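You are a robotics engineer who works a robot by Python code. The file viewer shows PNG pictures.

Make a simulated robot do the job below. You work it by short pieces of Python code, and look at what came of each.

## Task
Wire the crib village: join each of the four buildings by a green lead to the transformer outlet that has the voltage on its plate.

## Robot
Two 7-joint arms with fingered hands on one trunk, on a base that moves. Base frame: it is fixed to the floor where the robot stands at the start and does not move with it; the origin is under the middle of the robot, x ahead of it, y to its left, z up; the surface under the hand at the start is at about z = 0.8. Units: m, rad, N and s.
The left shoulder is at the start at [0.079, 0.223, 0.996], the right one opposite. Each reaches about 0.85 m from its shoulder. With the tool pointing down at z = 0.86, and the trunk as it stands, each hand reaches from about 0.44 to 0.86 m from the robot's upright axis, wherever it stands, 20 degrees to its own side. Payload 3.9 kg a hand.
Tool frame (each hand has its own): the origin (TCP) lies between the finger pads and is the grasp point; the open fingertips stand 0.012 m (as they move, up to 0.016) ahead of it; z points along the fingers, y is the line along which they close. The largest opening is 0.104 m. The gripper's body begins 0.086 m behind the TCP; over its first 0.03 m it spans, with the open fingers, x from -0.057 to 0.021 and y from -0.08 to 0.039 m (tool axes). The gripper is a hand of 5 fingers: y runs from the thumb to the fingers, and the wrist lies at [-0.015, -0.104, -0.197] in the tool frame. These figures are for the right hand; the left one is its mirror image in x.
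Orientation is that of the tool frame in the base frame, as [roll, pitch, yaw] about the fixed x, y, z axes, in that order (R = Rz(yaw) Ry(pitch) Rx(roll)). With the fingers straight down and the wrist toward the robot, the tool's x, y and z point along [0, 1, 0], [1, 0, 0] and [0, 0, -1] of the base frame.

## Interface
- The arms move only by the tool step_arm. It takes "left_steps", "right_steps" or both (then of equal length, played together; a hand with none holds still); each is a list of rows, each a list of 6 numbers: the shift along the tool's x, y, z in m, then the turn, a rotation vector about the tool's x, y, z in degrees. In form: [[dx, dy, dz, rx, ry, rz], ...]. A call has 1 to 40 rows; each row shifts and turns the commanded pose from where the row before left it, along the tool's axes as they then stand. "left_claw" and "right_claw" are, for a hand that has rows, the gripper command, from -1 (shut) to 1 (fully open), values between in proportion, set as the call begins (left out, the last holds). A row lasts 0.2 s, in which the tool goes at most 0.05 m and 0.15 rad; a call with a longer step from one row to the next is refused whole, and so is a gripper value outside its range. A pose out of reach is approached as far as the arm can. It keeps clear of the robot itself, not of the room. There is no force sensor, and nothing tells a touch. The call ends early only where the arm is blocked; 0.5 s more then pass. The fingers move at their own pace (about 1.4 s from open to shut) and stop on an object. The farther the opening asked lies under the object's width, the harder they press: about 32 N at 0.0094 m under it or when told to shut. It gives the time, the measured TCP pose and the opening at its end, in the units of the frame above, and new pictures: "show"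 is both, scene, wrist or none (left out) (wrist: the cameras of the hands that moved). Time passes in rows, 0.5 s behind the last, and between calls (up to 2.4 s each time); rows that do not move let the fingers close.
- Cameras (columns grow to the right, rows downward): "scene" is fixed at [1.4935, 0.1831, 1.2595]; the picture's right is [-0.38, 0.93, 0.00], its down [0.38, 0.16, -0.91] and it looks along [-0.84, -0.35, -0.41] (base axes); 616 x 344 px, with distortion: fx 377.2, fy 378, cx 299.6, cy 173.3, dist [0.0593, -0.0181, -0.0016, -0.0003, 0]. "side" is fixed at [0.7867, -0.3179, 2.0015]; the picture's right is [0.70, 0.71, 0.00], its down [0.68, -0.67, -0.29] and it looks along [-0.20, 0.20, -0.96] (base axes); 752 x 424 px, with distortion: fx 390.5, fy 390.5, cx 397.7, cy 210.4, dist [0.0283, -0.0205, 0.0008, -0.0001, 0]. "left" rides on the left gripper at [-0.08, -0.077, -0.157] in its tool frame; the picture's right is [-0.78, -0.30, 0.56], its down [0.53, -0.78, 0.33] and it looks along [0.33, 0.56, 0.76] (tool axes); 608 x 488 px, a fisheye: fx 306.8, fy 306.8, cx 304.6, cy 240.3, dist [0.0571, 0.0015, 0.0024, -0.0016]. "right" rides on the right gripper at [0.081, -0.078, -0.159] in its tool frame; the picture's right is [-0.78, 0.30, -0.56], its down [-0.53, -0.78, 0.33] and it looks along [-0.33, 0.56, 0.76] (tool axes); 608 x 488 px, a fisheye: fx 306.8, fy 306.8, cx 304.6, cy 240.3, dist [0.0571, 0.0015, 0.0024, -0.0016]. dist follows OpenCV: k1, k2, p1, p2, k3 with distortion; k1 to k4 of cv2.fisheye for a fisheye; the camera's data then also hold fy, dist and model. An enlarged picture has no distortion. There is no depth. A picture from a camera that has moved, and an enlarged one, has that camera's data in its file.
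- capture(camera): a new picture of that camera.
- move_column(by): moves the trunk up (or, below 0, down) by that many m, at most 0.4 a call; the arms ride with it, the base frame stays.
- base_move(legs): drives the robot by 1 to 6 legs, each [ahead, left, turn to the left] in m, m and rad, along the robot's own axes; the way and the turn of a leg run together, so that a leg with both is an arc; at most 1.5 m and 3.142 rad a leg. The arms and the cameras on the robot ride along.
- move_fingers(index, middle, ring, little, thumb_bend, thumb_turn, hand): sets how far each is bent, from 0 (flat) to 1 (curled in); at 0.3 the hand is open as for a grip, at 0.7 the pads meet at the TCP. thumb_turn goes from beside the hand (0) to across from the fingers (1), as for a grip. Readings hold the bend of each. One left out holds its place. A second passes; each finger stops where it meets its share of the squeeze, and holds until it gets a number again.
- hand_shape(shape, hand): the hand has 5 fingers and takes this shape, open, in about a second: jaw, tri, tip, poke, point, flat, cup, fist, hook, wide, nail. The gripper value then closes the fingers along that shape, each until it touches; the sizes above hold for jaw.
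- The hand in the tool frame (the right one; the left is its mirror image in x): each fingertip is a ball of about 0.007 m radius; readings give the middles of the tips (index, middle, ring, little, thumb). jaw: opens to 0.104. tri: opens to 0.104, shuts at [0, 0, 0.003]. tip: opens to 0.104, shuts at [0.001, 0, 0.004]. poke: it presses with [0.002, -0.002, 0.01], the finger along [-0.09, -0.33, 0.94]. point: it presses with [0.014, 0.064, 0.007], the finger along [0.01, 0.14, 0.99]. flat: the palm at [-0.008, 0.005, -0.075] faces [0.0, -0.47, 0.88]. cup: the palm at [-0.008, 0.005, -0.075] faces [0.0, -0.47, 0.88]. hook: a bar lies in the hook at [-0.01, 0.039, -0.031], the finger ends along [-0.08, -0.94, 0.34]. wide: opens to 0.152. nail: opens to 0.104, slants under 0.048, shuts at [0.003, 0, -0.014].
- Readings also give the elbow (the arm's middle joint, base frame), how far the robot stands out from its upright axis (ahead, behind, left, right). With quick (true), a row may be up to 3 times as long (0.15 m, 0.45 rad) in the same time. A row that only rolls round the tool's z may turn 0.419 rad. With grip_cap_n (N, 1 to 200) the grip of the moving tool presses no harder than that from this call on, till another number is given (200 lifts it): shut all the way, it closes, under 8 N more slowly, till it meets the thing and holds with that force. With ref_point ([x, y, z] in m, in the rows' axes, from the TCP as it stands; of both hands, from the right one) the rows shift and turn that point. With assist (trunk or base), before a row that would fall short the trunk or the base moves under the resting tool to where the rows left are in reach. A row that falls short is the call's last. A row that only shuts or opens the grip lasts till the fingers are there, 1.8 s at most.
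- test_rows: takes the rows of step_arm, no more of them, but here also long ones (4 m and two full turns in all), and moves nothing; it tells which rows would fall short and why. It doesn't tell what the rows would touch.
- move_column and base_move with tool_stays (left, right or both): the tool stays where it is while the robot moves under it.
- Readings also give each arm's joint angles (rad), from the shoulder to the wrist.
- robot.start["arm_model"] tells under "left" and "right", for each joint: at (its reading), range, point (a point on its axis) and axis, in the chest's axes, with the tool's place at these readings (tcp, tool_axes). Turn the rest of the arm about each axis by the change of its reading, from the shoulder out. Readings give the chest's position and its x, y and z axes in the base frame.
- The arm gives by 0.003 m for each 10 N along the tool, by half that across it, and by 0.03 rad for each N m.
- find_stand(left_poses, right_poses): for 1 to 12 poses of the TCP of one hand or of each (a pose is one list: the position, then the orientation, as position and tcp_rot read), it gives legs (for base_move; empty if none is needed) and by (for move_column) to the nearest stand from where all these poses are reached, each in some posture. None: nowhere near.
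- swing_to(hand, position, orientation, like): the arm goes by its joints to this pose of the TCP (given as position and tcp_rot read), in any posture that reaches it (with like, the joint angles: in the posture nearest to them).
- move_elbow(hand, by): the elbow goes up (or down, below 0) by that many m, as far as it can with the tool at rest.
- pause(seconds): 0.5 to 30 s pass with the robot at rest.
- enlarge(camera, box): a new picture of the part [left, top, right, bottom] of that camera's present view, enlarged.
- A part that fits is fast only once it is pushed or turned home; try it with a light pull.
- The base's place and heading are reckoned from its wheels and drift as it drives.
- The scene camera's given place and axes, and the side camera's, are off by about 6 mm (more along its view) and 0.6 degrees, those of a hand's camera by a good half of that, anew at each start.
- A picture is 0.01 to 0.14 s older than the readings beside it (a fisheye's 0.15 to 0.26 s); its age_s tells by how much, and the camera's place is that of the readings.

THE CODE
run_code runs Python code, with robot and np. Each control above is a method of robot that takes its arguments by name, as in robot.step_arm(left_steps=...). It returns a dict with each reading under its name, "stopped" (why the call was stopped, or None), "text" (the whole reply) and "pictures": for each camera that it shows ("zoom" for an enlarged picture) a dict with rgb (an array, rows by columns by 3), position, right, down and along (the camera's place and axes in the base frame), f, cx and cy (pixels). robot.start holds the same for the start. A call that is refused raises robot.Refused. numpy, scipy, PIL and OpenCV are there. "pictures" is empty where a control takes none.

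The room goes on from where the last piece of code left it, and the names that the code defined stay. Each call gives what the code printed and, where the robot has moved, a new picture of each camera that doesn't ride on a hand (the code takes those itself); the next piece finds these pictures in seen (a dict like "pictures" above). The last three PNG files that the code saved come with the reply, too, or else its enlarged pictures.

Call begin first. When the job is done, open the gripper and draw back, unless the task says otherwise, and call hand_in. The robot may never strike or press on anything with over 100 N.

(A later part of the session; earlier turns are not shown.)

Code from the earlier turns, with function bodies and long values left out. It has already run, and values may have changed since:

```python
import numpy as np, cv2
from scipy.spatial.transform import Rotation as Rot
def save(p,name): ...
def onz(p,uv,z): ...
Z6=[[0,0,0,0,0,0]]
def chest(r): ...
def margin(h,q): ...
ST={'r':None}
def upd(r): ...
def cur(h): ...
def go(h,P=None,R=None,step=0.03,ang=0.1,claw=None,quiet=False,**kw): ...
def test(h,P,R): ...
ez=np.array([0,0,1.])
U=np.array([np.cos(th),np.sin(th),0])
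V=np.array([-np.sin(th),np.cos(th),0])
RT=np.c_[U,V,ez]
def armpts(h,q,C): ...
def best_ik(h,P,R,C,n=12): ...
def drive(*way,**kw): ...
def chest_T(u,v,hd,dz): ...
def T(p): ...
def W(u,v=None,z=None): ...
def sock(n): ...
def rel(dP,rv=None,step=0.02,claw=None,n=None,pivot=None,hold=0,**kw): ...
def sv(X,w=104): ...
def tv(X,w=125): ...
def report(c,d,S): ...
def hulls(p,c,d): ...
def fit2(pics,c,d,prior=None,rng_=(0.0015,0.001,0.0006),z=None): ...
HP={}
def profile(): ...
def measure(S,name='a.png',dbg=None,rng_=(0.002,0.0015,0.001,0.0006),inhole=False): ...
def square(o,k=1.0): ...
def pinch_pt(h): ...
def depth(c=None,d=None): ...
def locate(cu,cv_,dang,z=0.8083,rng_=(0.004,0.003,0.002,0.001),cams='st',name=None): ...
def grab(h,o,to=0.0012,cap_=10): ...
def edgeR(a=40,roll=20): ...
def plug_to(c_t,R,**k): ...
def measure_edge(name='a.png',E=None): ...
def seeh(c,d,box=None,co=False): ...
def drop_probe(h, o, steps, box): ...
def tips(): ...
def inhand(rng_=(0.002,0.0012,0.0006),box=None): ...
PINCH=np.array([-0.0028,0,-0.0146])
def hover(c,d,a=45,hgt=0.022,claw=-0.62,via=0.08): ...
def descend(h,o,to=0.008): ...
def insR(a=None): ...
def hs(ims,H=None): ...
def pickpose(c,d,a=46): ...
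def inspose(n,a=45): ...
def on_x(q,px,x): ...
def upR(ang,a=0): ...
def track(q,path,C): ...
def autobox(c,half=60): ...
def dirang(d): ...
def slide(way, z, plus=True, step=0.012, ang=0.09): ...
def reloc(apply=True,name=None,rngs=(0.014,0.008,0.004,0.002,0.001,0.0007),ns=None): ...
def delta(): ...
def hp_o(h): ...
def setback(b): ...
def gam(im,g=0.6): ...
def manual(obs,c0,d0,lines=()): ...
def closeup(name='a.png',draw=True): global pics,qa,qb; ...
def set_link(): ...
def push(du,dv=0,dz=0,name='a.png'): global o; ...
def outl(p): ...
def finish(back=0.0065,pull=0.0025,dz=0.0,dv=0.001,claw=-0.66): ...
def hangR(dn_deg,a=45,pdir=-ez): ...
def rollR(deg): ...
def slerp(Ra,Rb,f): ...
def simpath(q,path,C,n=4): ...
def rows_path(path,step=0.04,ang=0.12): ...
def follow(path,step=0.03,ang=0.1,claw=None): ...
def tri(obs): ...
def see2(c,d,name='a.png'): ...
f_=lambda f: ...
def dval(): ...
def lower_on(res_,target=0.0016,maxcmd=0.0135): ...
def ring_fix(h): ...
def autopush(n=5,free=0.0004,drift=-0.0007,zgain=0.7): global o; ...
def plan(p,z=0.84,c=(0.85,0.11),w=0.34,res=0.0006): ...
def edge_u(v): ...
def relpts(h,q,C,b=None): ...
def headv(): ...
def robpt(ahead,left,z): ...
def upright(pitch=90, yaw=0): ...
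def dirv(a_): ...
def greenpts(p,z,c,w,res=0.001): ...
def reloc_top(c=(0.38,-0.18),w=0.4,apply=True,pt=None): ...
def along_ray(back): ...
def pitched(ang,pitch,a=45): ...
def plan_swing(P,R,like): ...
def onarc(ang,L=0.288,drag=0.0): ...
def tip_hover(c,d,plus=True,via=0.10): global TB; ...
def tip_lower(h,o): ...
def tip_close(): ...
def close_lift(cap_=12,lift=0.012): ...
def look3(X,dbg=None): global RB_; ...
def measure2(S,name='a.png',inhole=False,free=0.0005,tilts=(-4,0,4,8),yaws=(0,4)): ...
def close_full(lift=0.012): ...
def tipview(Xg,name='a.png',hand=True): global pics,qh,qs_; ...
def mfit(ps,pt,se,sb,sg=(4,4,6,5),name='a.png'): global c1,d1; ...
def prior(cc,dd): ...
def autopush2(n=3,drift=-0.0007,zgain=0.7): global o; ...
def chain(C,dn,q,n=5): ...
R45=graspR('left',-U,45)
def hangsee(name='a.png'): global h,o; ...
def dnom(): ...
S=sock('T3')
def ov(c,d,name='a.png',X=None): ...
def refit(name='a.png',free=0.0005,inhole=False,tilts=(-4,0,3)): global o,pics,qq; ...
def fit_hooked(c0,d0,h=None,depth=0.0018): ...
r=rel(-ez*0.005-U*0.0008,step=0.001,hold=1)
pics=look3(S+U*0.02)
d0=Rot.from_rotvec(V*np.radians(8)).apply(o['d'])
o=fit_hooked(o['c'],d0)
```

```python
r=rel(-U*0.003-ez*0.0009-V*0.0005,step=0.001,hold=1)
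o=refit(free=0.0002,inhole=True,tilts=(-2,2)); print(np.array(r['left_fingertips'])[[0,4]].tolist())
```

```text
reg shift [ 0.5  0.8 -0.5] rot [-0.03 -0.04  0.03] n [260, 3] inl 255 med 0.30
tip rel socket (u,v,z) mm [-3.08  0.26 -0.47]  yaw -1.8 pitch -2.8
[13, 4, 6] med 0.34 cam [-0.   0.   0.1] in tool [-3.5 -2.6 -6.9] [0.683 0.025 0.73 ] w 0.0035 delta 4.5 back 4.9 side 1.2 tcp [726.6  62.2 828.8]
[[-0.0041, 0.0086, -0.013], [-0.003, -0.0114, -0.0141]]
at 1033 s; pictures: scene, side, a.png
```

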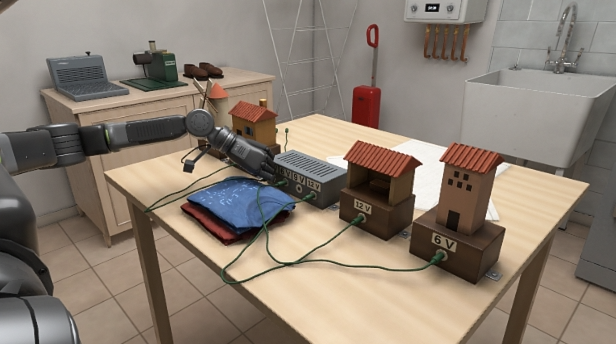

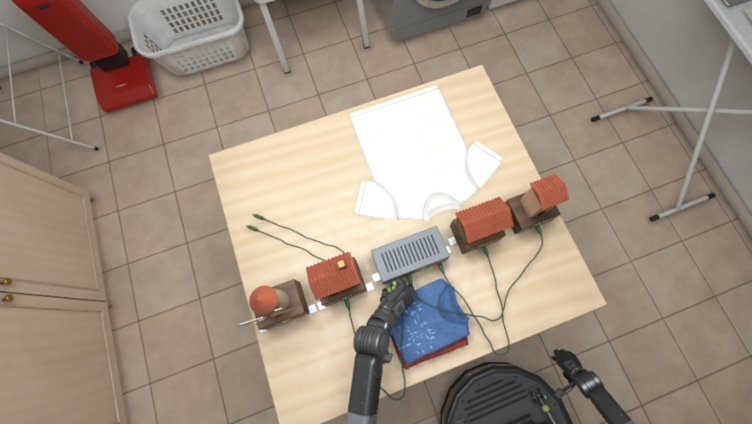

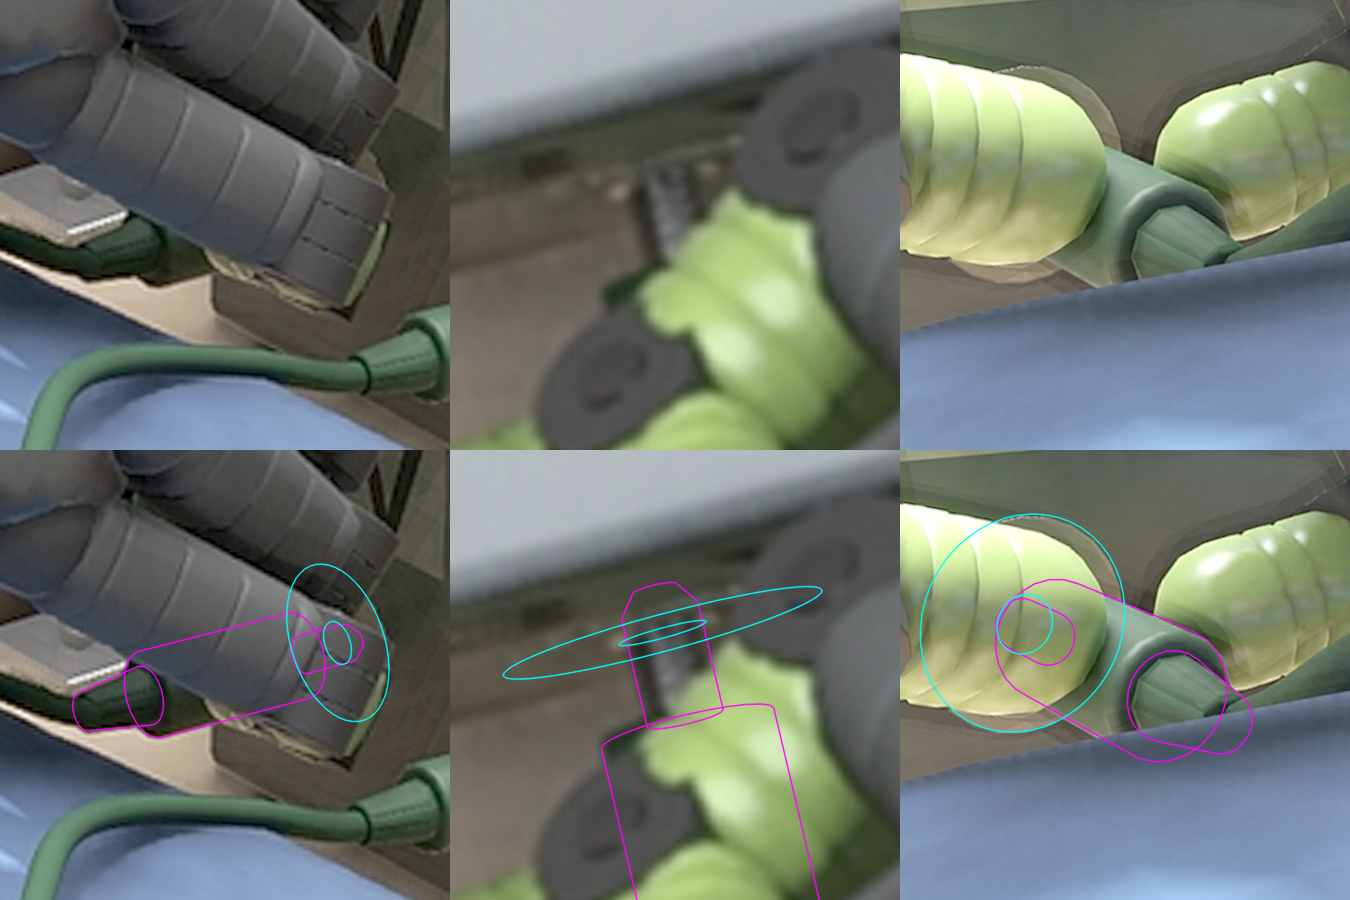

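```python
for i in range(2):
    dd=o['d']@RT
    r=rel(-U*0.003+ez*np.clip(0.02*dd[2],-0.001,0.001)+V*(np.clip(0.012*dd[1],-0.0007,0.0007)-0.0004),step=0.001,hold=1)
    o=refit(free=0.0002,inhole=True,tilts=(-2,2)); print(np.array(r['left_fingertips'])[[0,4]].tolist())
    if r['left_grip_width']<0.0015 or dval()>0.0058 or abs((o['d']@RT)[2])>0.1: break
```

```text
reg shift [ 0.1  0.8 -0.2] rot [-0.01 -0.03  0.05] n [257, 3] inl 258 med 0.34
tip rel socket (u,v,z) mm [-4.41  0.32 -0.48]  yaw -1.8 pitch -1.6
[14, 5, 4] med 0.26 cam [0.  0.1 0.1] in tool [-3.6 -2.6 -7. ] [0.698 0.023 0.716] w 0.004 delta 4.6 back 4.6 side 1.2 tcp [725.1  62.2 828.4]
[[-0.0041, 0.0086, -0.013], [-0.003, -0.0114, -0.0141]]
reg shift [ 1.3  0.5 -1.1] rot [-0.03 -0.04  0.  ] n [258, 6] inl 255 med 0.30
tip rel socket (u,v,z) mm [-6.91  0.35 -0.17]  yaw -0.7 pitch 1.7
[16, 5, 2] med 0.27 cam [0.1 0.1 0. ] in tool [-4.6 -2.4 -6.8] [0.738 0.004 0.675] w 0.004 delta 6.5 back 4.5 side 0.8 tcp [722.   62.5 828.3]
[[-0.0039, 0.0089, -0.0144], [-0.0032, -0.0122, -0.0149]]
at 1035 s; pictures: scene, side, a.png
```

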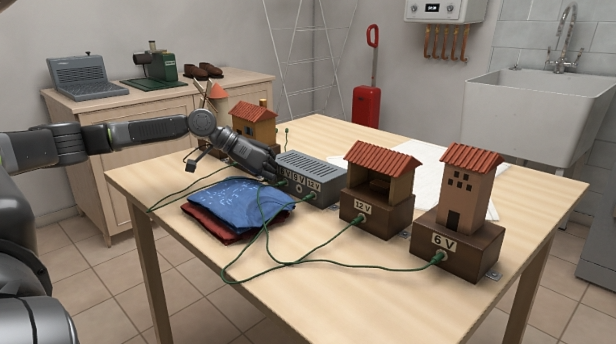

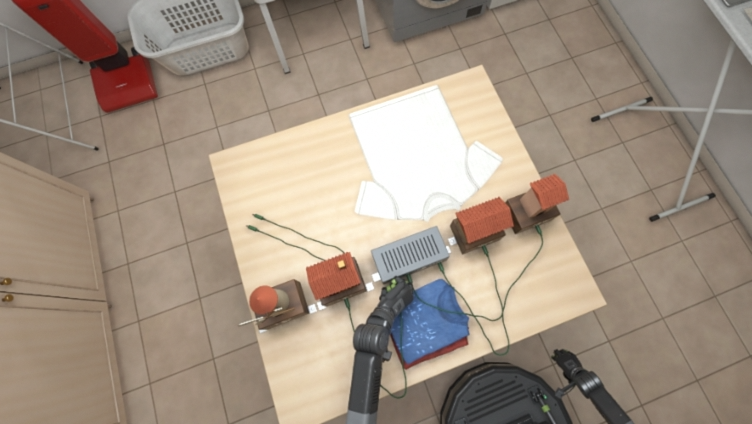

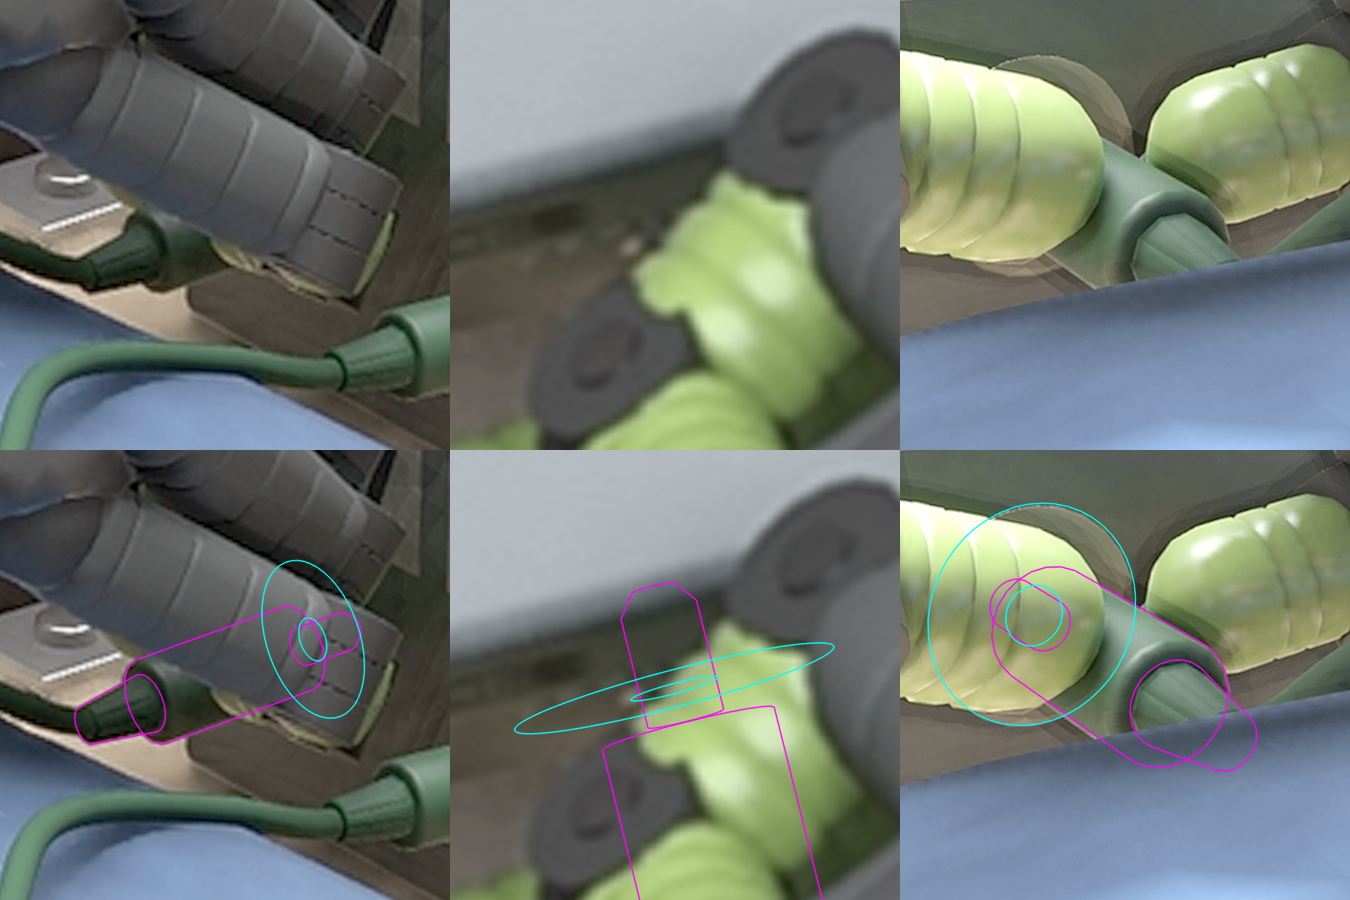

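```python
r=rel(U*0.004+ez*0.0005,step=0.002)
r=upd(robot.step_arm(left_steps=Z6,left_claw=-0.72,grip_cap_n=5))
r=rel(-ez*0.0038+U*0.001,step=0.002,hold=1)
pics=look3(S+U*0.02); o=fit_hooked(S+U*0.015,-U,depth=0.007); qq=ov(o['c'],o['d']); print(r['left_grip_width'],np.array(r['left_fingertips'])[[0,4]].tolist(),T(pics[0]['tool'][0]))
```

```text
reg shift [ 0.3  1.  -0.3] rot [-0.09 -0.02 -0.02] n [234, 0] inl 232 med 0.26
tip rel socket (u,v,z) mm [-7.55  0.12 -0.12]  yaw -1.7 pitch -1.8
[20] 0.10526045265499567 [  1.   -1.7 -11.6] [0.695 0.025 0.718] delta -1.0 back 4.5 side 1.3 -0.6330764836500608
0.0155 [[-0.003, 0.0147, -0.0129], [-0.0027, -0.0155, -0.0153]] [0.7221 0.0612 0.8224]
at 1038 s; pictures: scene, side, a.png
```

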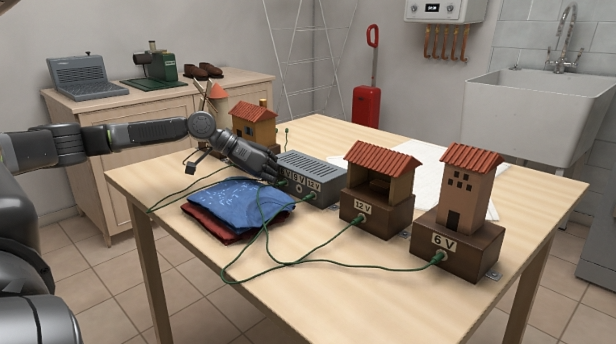

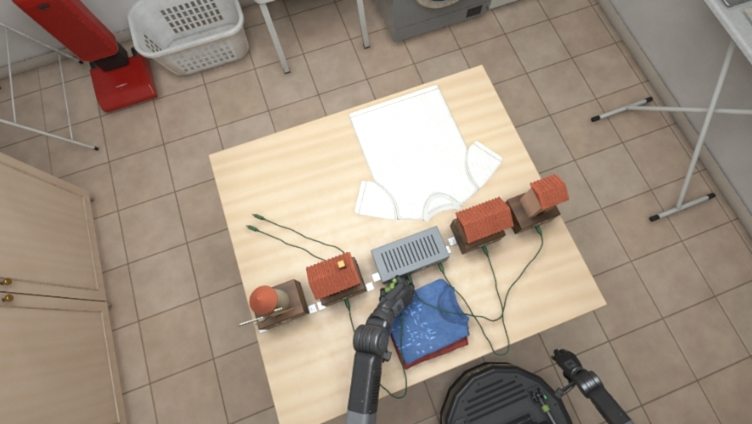

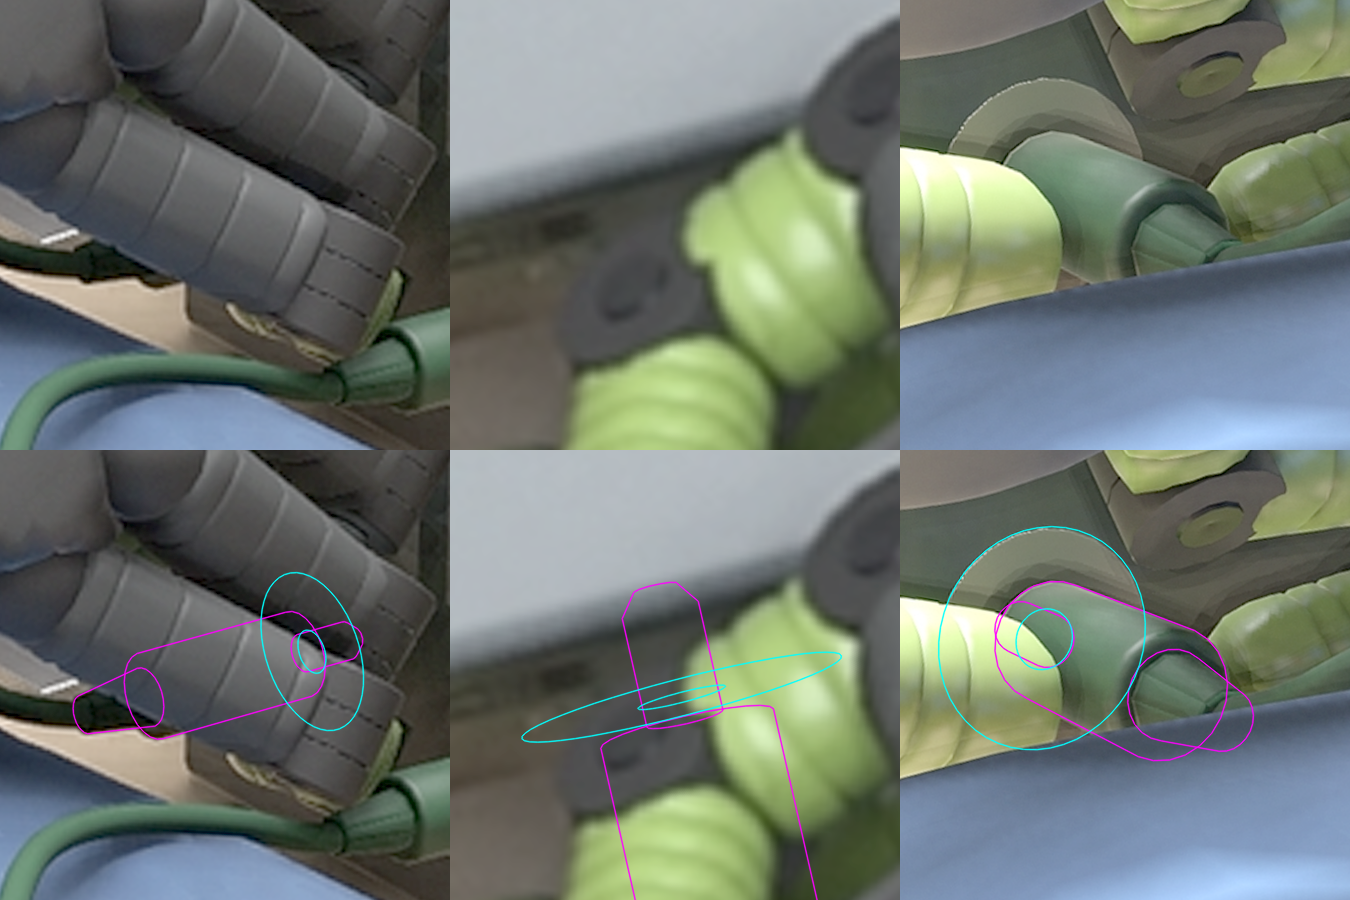

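```python
r=rel(ez*0.0022+U*0.002-V*0.0004,step=0.002,hold=1)
pics=look3(S+U*0.02); o=fit_hooked(o['c'],o['d'],depth=0.0074)
r=upd(robot.step_arm(left_steps=Z6,left_claw=-1,grip_cap_n=5)); r=upd(robot.pause(seconds=0.5))
r=upd(robot.step_arm(left_steps=Z6,left_claw=-1,grip_cap_n=200)); print(r['left_grip_width'],np.array(r['left_fingertips'])[[0,4]].tolist())
pics=look3(S+U*0.02); o=fit_hooked(o['c'],o['d'],depth=0.0074); print(T(pics[0]['tool'][0]))
for i in range(3):
    r=rel(-U*0.0027-V*0.0002,step=0.001,hold=1)
    pics=look3(S+U*0.02); Pt,Rt=pics[0]['tool']; report(Pt+Rt@HP['c'],Rt@HP['d'],S); print((T(Pt)*1000).round(1),r['left_grip_width'],np.array(r['left_fingertips'])[[0,4]].tolist())
qq=ov(S+U*0.0126,-U)
```

```text
reg shift [ 0.   0.2 -1.3] rot [-0.01 -0.04  0.03] n [229, 0] inl 225 med 0.28
tip rel socket (u,v,z) mm [-7.91  0.07 -0.25]  yaw -1.7 pitch -1.7
[20] 0.1336526282326225 [ 2.2 -1.1 -9.6] [0.697 0.024 0.717] delta -0.5 back 6.7 side 0.7 -0.10005045899297048
0.0061 [[-0.0035, 0.0099, -0.013], [-0.0031, -0.0109, -0.0154]]
reg shift [ 0.6  0.3 -1. ] rot [-0.05 -0.03 -0.  ] n [242, 0] inl 238 med 0.28
tip rel socket (u,v,z) mm [-7.96 -0.16 -0.35]  yaw 0.1 pitch -3.1
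[20] 0.165679017295103 [ 2.9 -1.  -9.3] [ 0.68  -0.009  0.733] delta -1.2 back 7.8 side 0.5 -0.5551979098682966
[0.7246 0.0609 0.8229]
reg shift [ 0.1  0.6 -0.2] rot [ 0.   -0.01 -0.01] n [251, 0] inl 247 med 0.27
tip rel socket (u,v,z) mm [-8.75  0.27  0.18]  yaw -0.0 pitch -3.1
[723.8  61.3 823.5] 0.0065 [[-0.0035, 0.0099, -0.013], [-0.0031, -0.0109, -0.0154]]
reg shift [ 0.4  0.7 -0.9] rot [ 0.01 -0.03 -0.01] n [258, 0] inl 254 med 0.23
tip rel socket (u,v,z) mm [-9.03  0.77 -0.18]  yaw -0.1 pitch -3.1
[723.6  61.8 823.1] 0.0061 [[-0.0035, 0.0099, -0.013], [-0.0031, -0.0109, -0.0154]]
reg shift [0.7 1.5 0.3] rot [-0.02 -0.01 -0.  ] n [247, 0] inl 243 med 0.34
tip rel socket (u,v,z) mm [-11.68   1.1   -1.52]  yaw -0.2 pitch -3.4
[720.9  62.1 821.9] 0.0058 [[-0.0035, 0.0099, -0.013], [-0.0041, -0.0114, -0.0153]]
at 1044 s; pictures: scene, side, a.png
```

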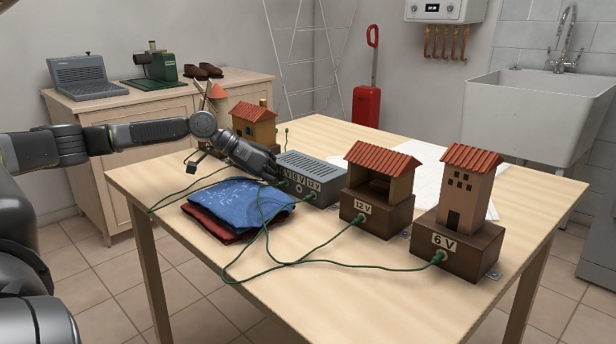

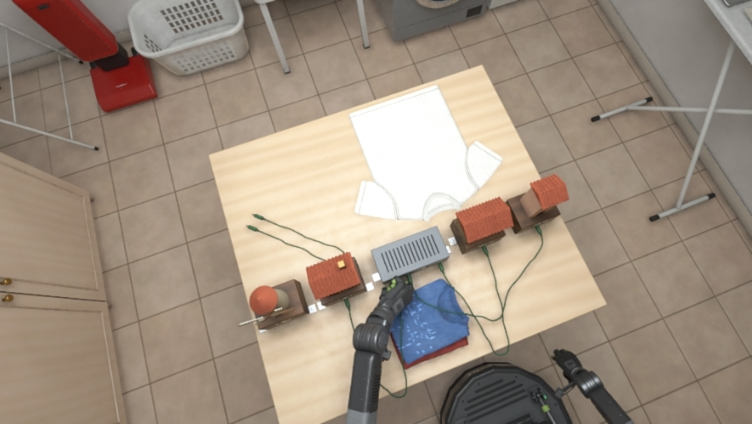

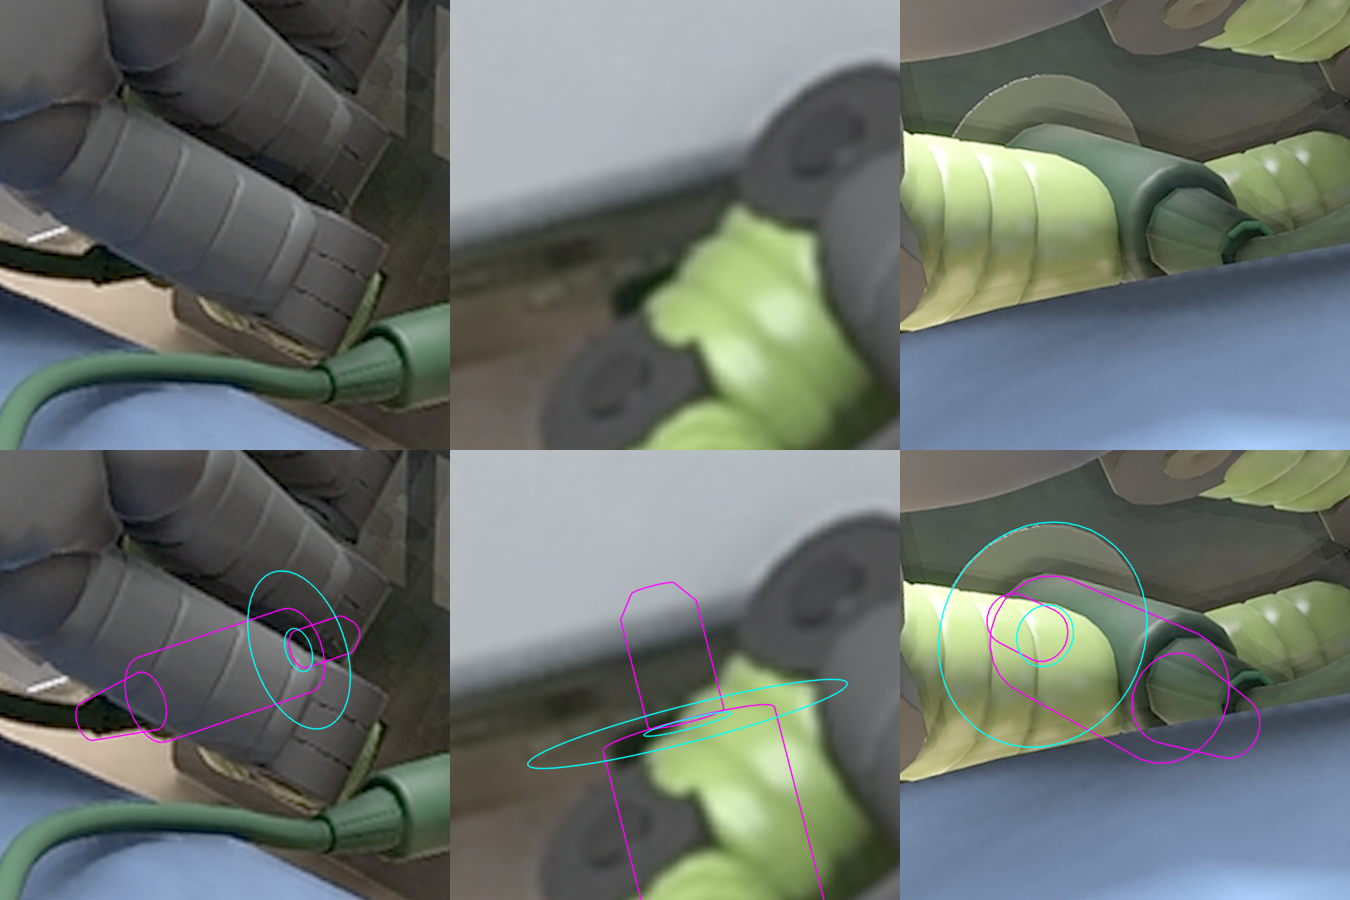

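```python
r=rel(-U*0.0015-V*0.0003,step=0.001,hold=1); pics=look3(S+U*0.02); print((T(pics[0]['tool'][0])*1000).round(1),r['left_grip_width'])
r=rel(U*0.006+V*0.0005,step=0.001,hold=1); pics=look3(S+U*0.02); print((T(pics[0]['tool'][0])*1000).round(1),r['left_grip_width'])
r=rel(U*0.0025,step=0.001,hold=1); pics=look3(S+U*0.02); print((T(pics[0]['tool'][0])*1000).round(1),r['left_grip_width'])
qq=ov(S+U*0.0126,-U)
rel(-U*0.0015,step=0.001)
r=upd(robot.step_arm(left_steps=Z6,left_claw=-0.7)); print('open',r['left_grip_width'])
rel(U*0.003+ez*0.014,step=0.004); rel(U*0.010+ez*0.03,step=0.01); rel(U*0.05+ez*0.05,step=0.02,hold=1)
def checkplug(n,show=None):
    S_=sock(n); pics=[sv(S_+U*0.02),tv(S_+U*0.02)]
    o=fit2(pics,S_+U*0.0125,-U,rng_=(0.002,0.001,0.0006)); print(n,o['n'],end=' '); report(o['c'],o['d'],S_); return o,pics
for n in ('T3','T6','T12','house'): checkplug(n)
save(hs([sv(S+ez*0.01+U*0.04,140),tv(S+U*0.08,180)],424),'b.png')
```

```text
reg shift [ 0.4  1.6 -0.2] rot [ 0.01 -0.02  0.03] n [253, 0] inl 251 med 0.36
[720.5  61.7 821.3] 0.0063
reg shift [-0.   1.1  0.9] rot [-0.04  0.    0.01] n [257, 0] inl 256 med 0.26
[722.1  60.4 821.3] 0.0061
reg shift [ 0.4  0.3 -2.2] rot [-0.13 -0.07  0.  ] n [232, 0] inl 227 med 0.28
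[722.8  60.8 821.3] 0.0056
open 0.0152
T3 [27, 44] tip rel socket (u,v,z) mm [-9.06  0.09 -0.53]  yaw -0.3 pitch -5.5
T6 [25, 44] tip rel socket (u,v,z) mm [-9.2   0.11 -0.64]  yaw -0.6 pitch -5.0
T12 [27, 45] tip rel socket (u,v,z) mm [-9.25  0.03 -0.46]  yaw 0.1 pitch -2.5
house [25, 46] tip rel socket (u,v,z) mm [-9.45  0.11 -0.08]  yaw -0.9 pitch 1.5
at 1054 s; pictures: scene, side, a.png, b.png
```

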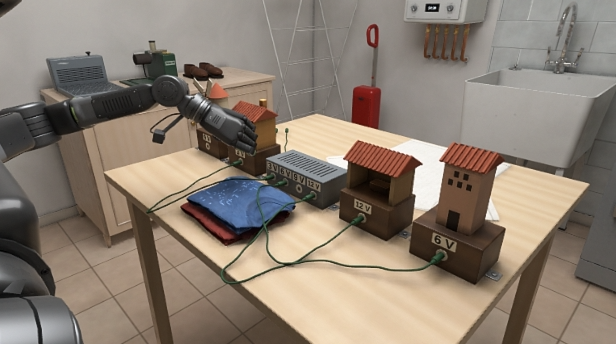

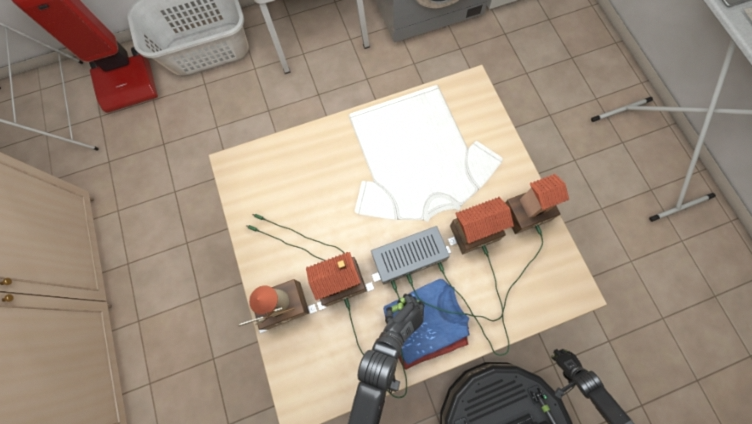

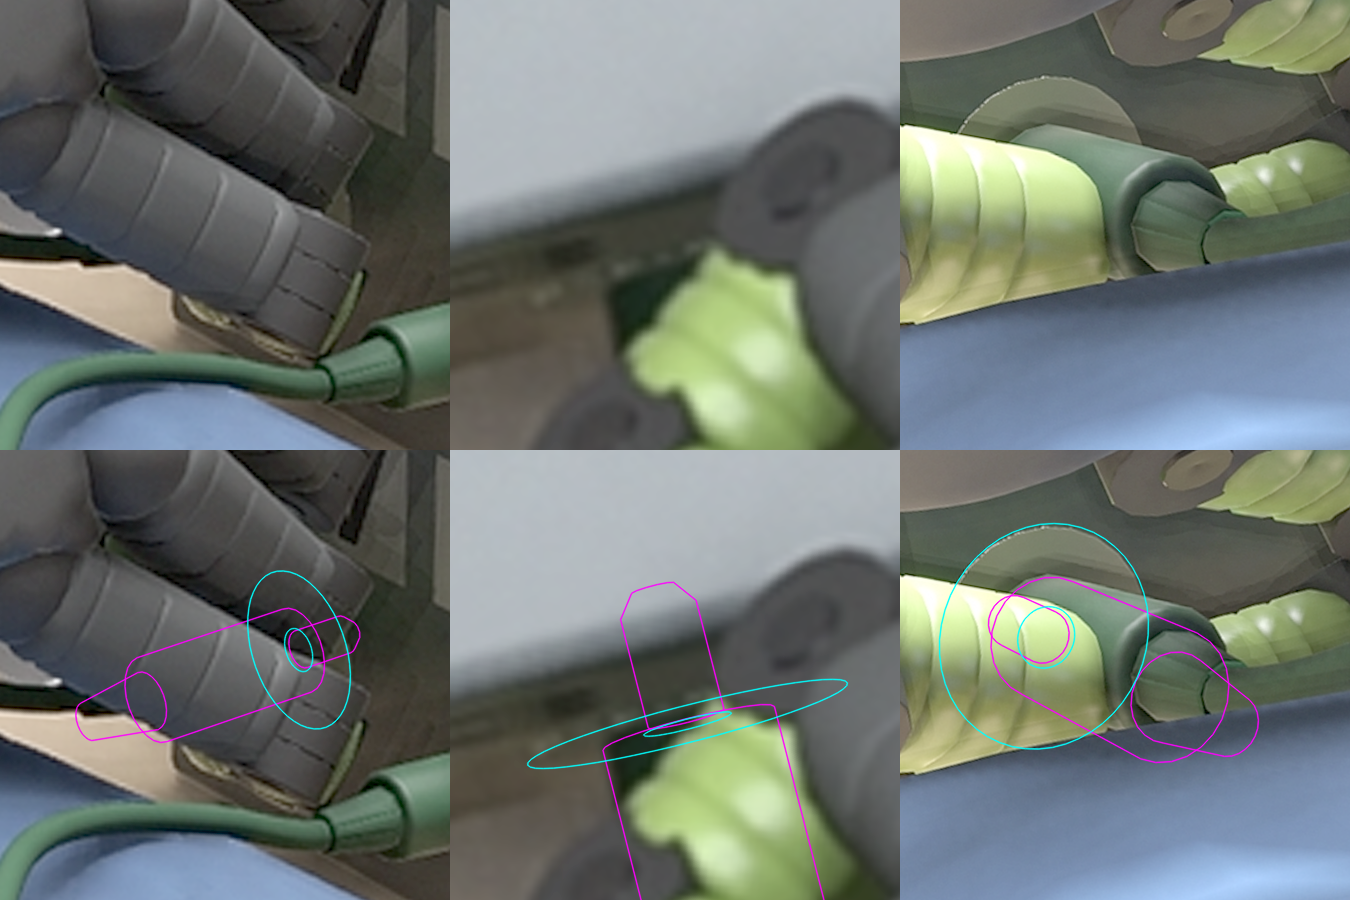

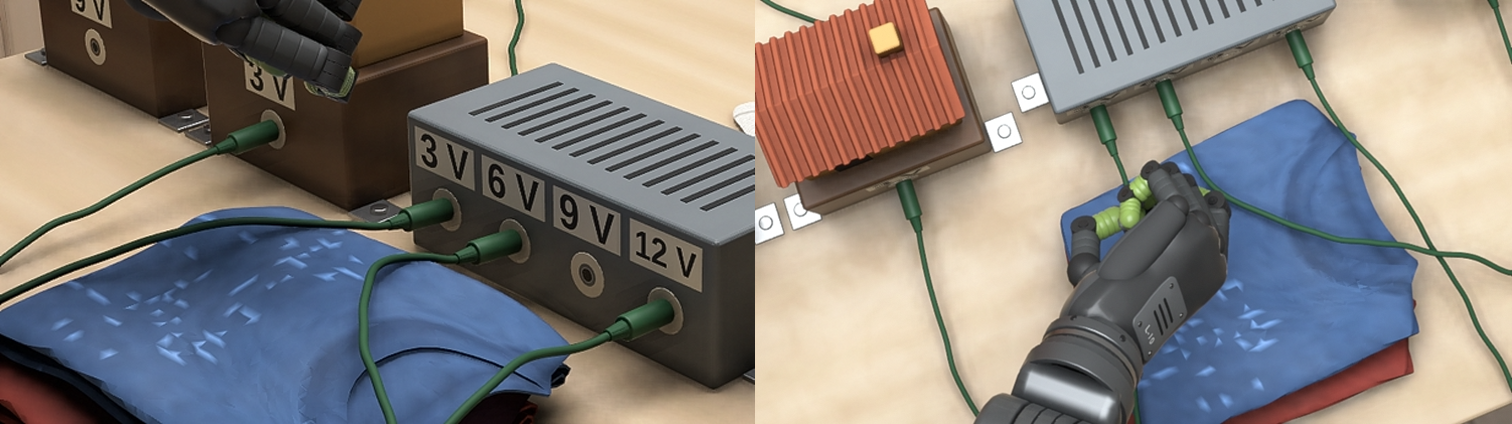

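```python
r=go('left',W(0.90,-0.14,1.05),R45)
pt=tv(W(0.86,0.11,0.84),170)
st=robot.start['pictures']['side']; print({k:v for k,v in st.items() if k!='rgb'})
p_now=robot.capture(camera='side')['pictures']['side']
box=(370,265,490,385)
a=cv2.resize(st['rgb'][box[1]:box[3],box[0]:box[2]],(600,600),interpolation=cv2.INTER_CUBIC); b=cv2.resize(p_now['rgb'][box[1]:box[3],box[0]:box[2]],(600,600),interpolation=cv2.INTER_CUBIC)
save(np.hstack([a,b,plan(pt,0.84,(0.85,0.11),0.36,0.0006)]),'a.png')
```

```text
left at [ 0.7465 -0.5095  1.0493] err [ 0.959   1.1206 -0.7   ] ang [ 0.29 -0.33 -0.28] w 0.0159 q [1.534, 1.484, -0.84, 1.602, 2.169, -1.314, -1.66]
{'position': array([ 0.7867, -0.3179,  2.0015]), 'right': array([0.7028, 0.7114, 0.    ]), 'down': array([ 0.6818, -0.6735, -0.2856]), 'along': array([-0.2032,  0.2007, -0.9583]), 'f': 390.5, 'cx': 397.7, 'cy': 210.4, 'fy': 390.5, 'dist': array([ 0.0283, -0.0205,  0.0008, -0.0001,  0.    ]), 'model': 'radial', 'age_s': 0.066}
Traceback (most recent call last):
  File "code295", line 7, in <module>
    save(np.hstack([a,b,plan(pt,0.84,(0.85,0.11),0.36,0.0006)]),'a.png')
         ~~~~~~~~~^^^^^^^^^^^^^^^^^^^^^^^^^^^^^^^^^^^^^^^^^^^^^
ValueError: all the input array dimensions except for the concatenation axis must match exactly, but along dimension 0, the array at index 0 has size 600 and the array at index 2 has size 601
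at 1057 s; pictures: scene, side, 1854_zoom.png
```

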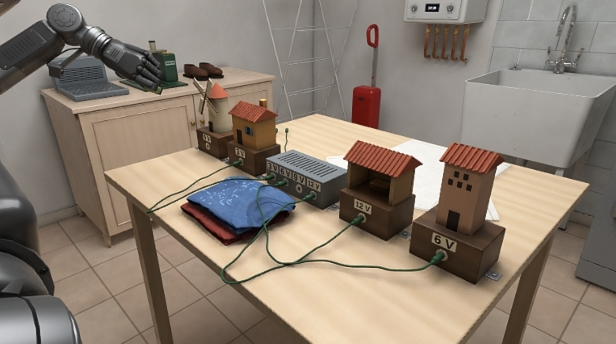

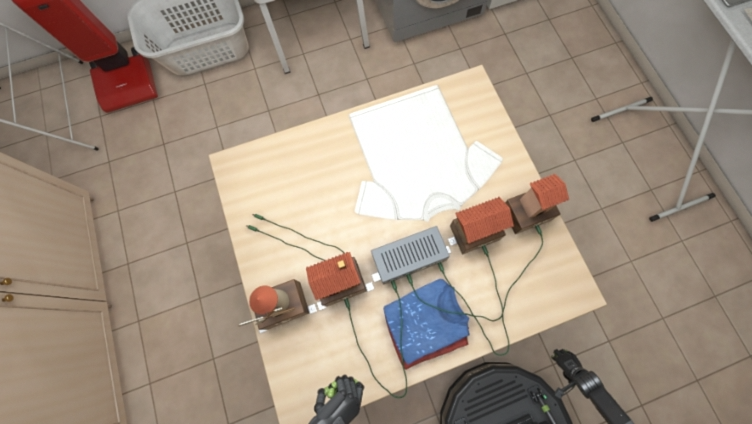

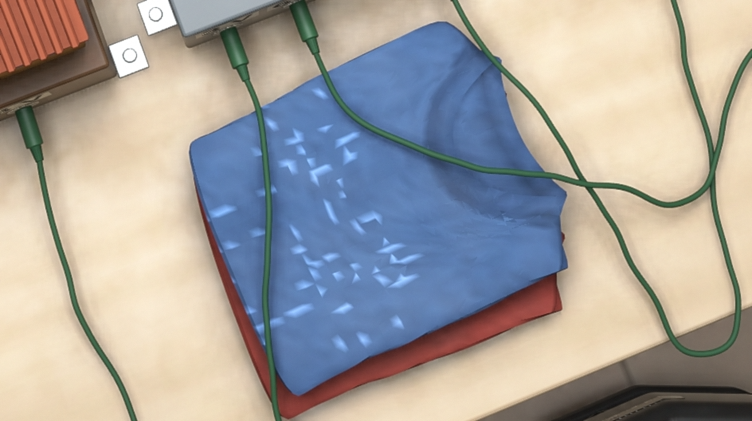

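```python
save(hs([a,b,plan(pt,0.84,(0.85,0.11),0.36,0.0006)],600),'a.png')
def bluec(im):
    im=im.astype(int); m=(im[...,2]>im[...,0]+35); m[:265]=0; m[385:]=0; m[:,:370]=0; m[:,490:]=0
    cs_,_=cv2.findContours(cv2.morphologyEx(m.astype(np.uint8),cv2.MORPH_CLOSE,np.ones((5,5),np.uint8)),cv2.RETR_EXTERNAL,cv2.CHAIN_APPROX_NONE); c_=max(cs_,key=cv2.contourArea); M=cv2.moments(c_); return np.array([M['m10']/M['m00'],M['m01']/M['m00']]),cv2.minAreaRect(c_)
for p in (st,p_now):
    c_,rc=bluec(p['rgb']); print(c_,rc,T(onz(st,c_,0.84)))
```

```text
[426.5468 323.203 ] ((427.098876953125, 322.8576965332031), (63.544185638427734, 75.96926879882812), 64.53665161132812) [0.8871 0.1341 0.84  ]
[425.9124 320.0216] ((426.300048828125, 319.6000061035156), (63.05711364746094, 75.13188171386719), 63.43495178222656) [0.8784 0.1359 0.84  ]
at 1057 s; pictures: a.png
```

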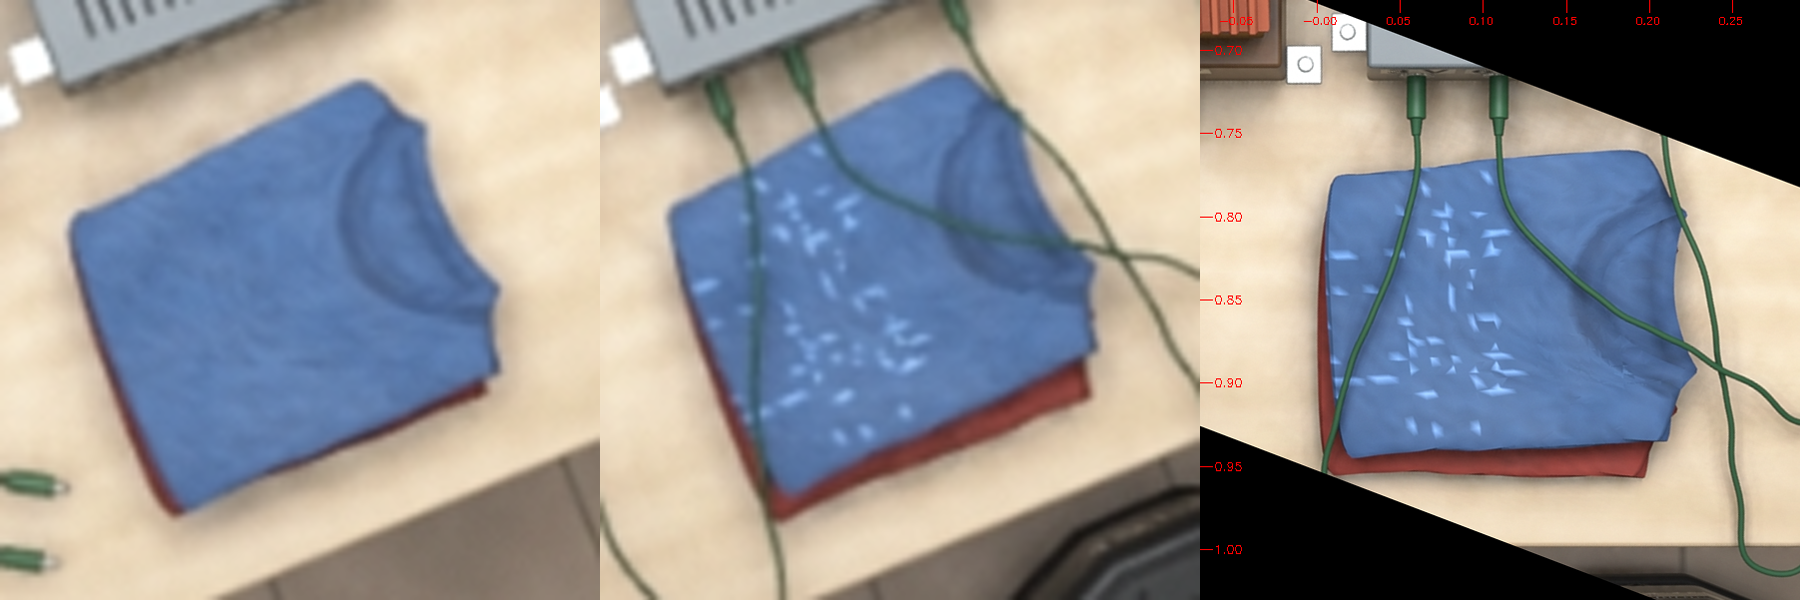

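```python
print(ST['r']['trunk travel left (down, up)'])
r=go('left',W(0.88,0.05,1.12),R45)
up_=ST['r']['trunk travel left (down, up)'][1]-0.04
r=upd(robot.move_column(by=up_)); print(r['trunk travel left (down, up)'],T(cur('left')[0]),r['stands out'],r['left_joint angles'],T(np.array(r['right_position'])))
Pg,Rg=robpt(0.52,0.16,1.42),upright(90); print(test('left',Pg,Rg))
C=chest(ST['r']); _=simpath(np.array(ST['r']['left_joint angles']),[(tuple(T(cur('left')[0])),cur('left')[1]),(tuple(T(Pg)),Rg)],C)
```

```text
[-0.171, 0.22]
left at [ 0.7961 -0.3279  1.1196] err [-2.5192 -0.8079 -0.4   ] ang [-0.14  0.03  0.31] w 0.0159 q [1.841, 1.101, -0.913, 1.834, 1.831, -1.299, -1.005]
[-0.351, 0.04] [0.8789 0.0485 1.2993] [0.526, 0.335, 0.547, 0.339] [1.419, 0.874, -0.578, 1.696, 1.604, -1.48, -1.073] [1.2314 0.5866 0.493 ]
every row is in reach
left fingertips at the last pose, as now bent (base frame): [[0.831, -0.236, 1.409], [0.854, -0.265, 1.393], [0.869, -0.274, 1.399], [0.88, -0.281, 1.402], [0.822, -0.266, 1.409]]
(np.float64(0.878880012803761), np.float64(0.048456246068636764), np.float64(1.2993)) [-1.   -0.    0.03] [ 1.42  0.87 -0.58  1.69  1.6  -1.48 -1.07] e 0.0000 m 0.53 [[1.16, -0.17, 1.22], [1.01, -0.05, 1.45]]
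(np.float64(0.8689987826853268), np.float64(0.13083832252286484), np.float64(1.42)) [0.02 0.   1.  ] [ 0.92  0.74 -0.49  2.03  0.59 -0.14 -1.45] e 0.0000 m 0.49 [[1.18, -0.14, 1.1], [1.02, 0.03, 1.29]]
at 1062 s; pictures: scene, side
```

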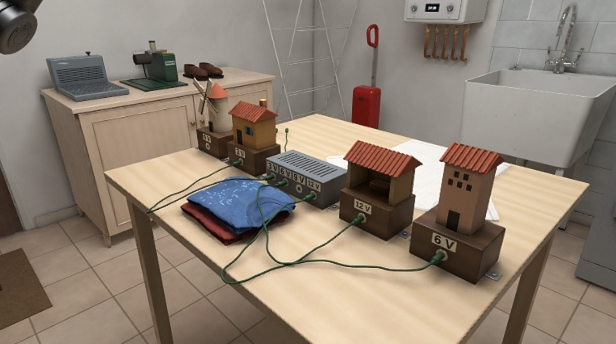

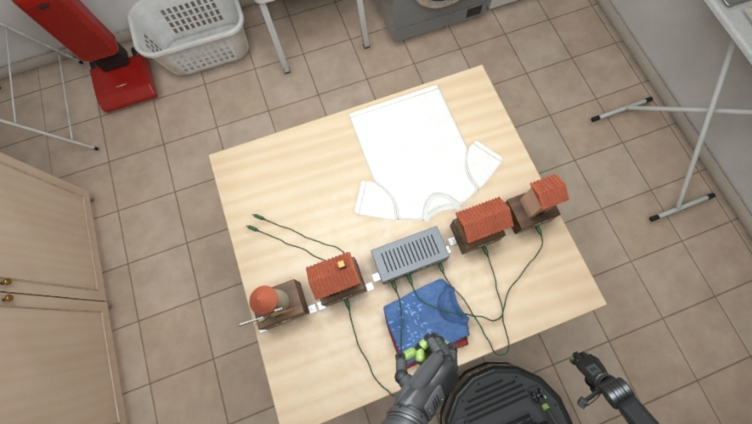

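```python
r=go('left',Pg,Rg,step=0.04,ang=0.13)
r=upd(robot.move_elbow(hand='left',by=-0.2)); print(r['stands out'],r['left_joint angles'],T(np.array(r['left_elbow'])))
r=drive((1.39,-0.56),(90,)); print(r['stopped'])
```

```text
left at [ 0.8186 -0.2477  1.4197] err [-0.2939  0.3681 -0.3   ] ang [ 0.18  0.02 -0.15] w 0.0159 q [0.892, 0.735, -0.464, 2.033, 0.667, -0.141, -1.532]
[0.526, 0.334, 0.347, 0.34] [0.761, 0.208, -0.007, 2.03, 1.204, -0.665, -2.431] [1.1448 0.0058 1.0165]
base [ 1.3866 -0.555  89.7484] [0.526, 0.334, 0.348, 0.339]
None
at 1075 s; pictures: scene, side
```

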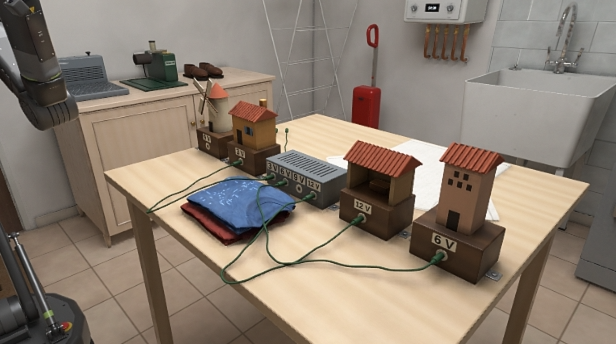

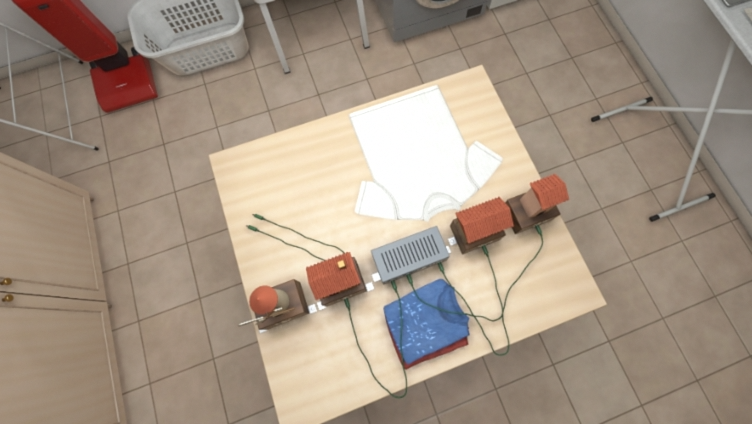

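```python
pt=tv(W(0.45,-0.2,0.81),170); save(plan(pt,0.806,(0.45,-0.18),0.42,0.0007),'a.png')
cB1=W(0.3753,-0.2627,0.8083); cB2=W(0.4044,-0.2902,0.8083)
for bu in (0.1,0.25,0.4,0.55,0.7,0.85):
  for dz in (0.1,0.226):
    C=chest_T(bu,-0.78,0,dz); out=[]
    for deg,a in ((226.5,0),(226.5,20),(226.5,45),(46.5,0),(46.5,30)):
        Rg=upR(deg,a); qs=[q for q in best_ik('left',cB1-Rg@PINCH,Rg,C,10) if armpts('left',q,C)[1,2]>0.92]
        qs.sort(key=lambda q:-margin('left',q).min()); out.append('%g/%g:%s'%(deg,a,'%.2f'%margin('left',qs[0]).min() if qs else '-'))
    print(bu,dz,out)
```

```text
0.1 0.1 ['226.5/0:0.12', '226.5/20:0.14', '226.5/45:0.14', '46.5/0:0.56', '46.5/30:0.41']
0.1 0.226 ['226.5/0:0.20', '226.5/20:0.02', '226.5/45:0.08', '46.5/0:0.70', '46.5/30:0.73']
0.25 0.1 ['226.5/0:0.10', '226.5/20:0.35', '226.5/45:0.10', '46.5/0:0.37', '46.5/30:0.36']
0.25 0.226 ['226.5/0:0.10', '226.5/20:0.35', '226.5/45:0.36', '46.5/0:0.34', '46.5/30:0.43']
0.4 0.1 ['226.5/0:0.01', '226.5/20:0.16', '226.5/45:0.42', '46.5/0:0.34', '46.5/30:0.11']
0.4 0.226 ['226.5/0:0.18', '226.5/20:0.24', '226.5/45:0.67', '46.5/0:0.36', '46.5/30:0.39']
0.55 0.1 ['226.5/0:0.13', '226.5/20:0.16', '226.5/45:0.30', '46.5/0:0.02', '46.5/30:0.08']
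0.55 0.226 ['226.5/0:0.07', '226.5/20:0.24', '226.5/45:0.40', '46.5/0:0.19', '46.5/30:0.25']
0.7 0.1 ['226.5/0:0.03', '226.5/20:0.49', '226.5/45:0.53', '46.5/0:0.00', '46.5/30:-']
0.7 0.226 ['226.5/0:0.29', '226.5/20:0.09', '226.5/45:0.54', '46.5/0:0.07', '46.5/30:-']
0.85 0.1 ['226.5/0:0.46', '226.5/20:0.23', '226.5/45:0.68', '46.5/0:-', '46.5/30:-']
0.85 0.226 ['226.5/0:0.37', '226.5/20:0.31', '226.5/45:0.24', '46.5/0:-', '46.5/30:-']
at 1075 s; pictures: a.png
```

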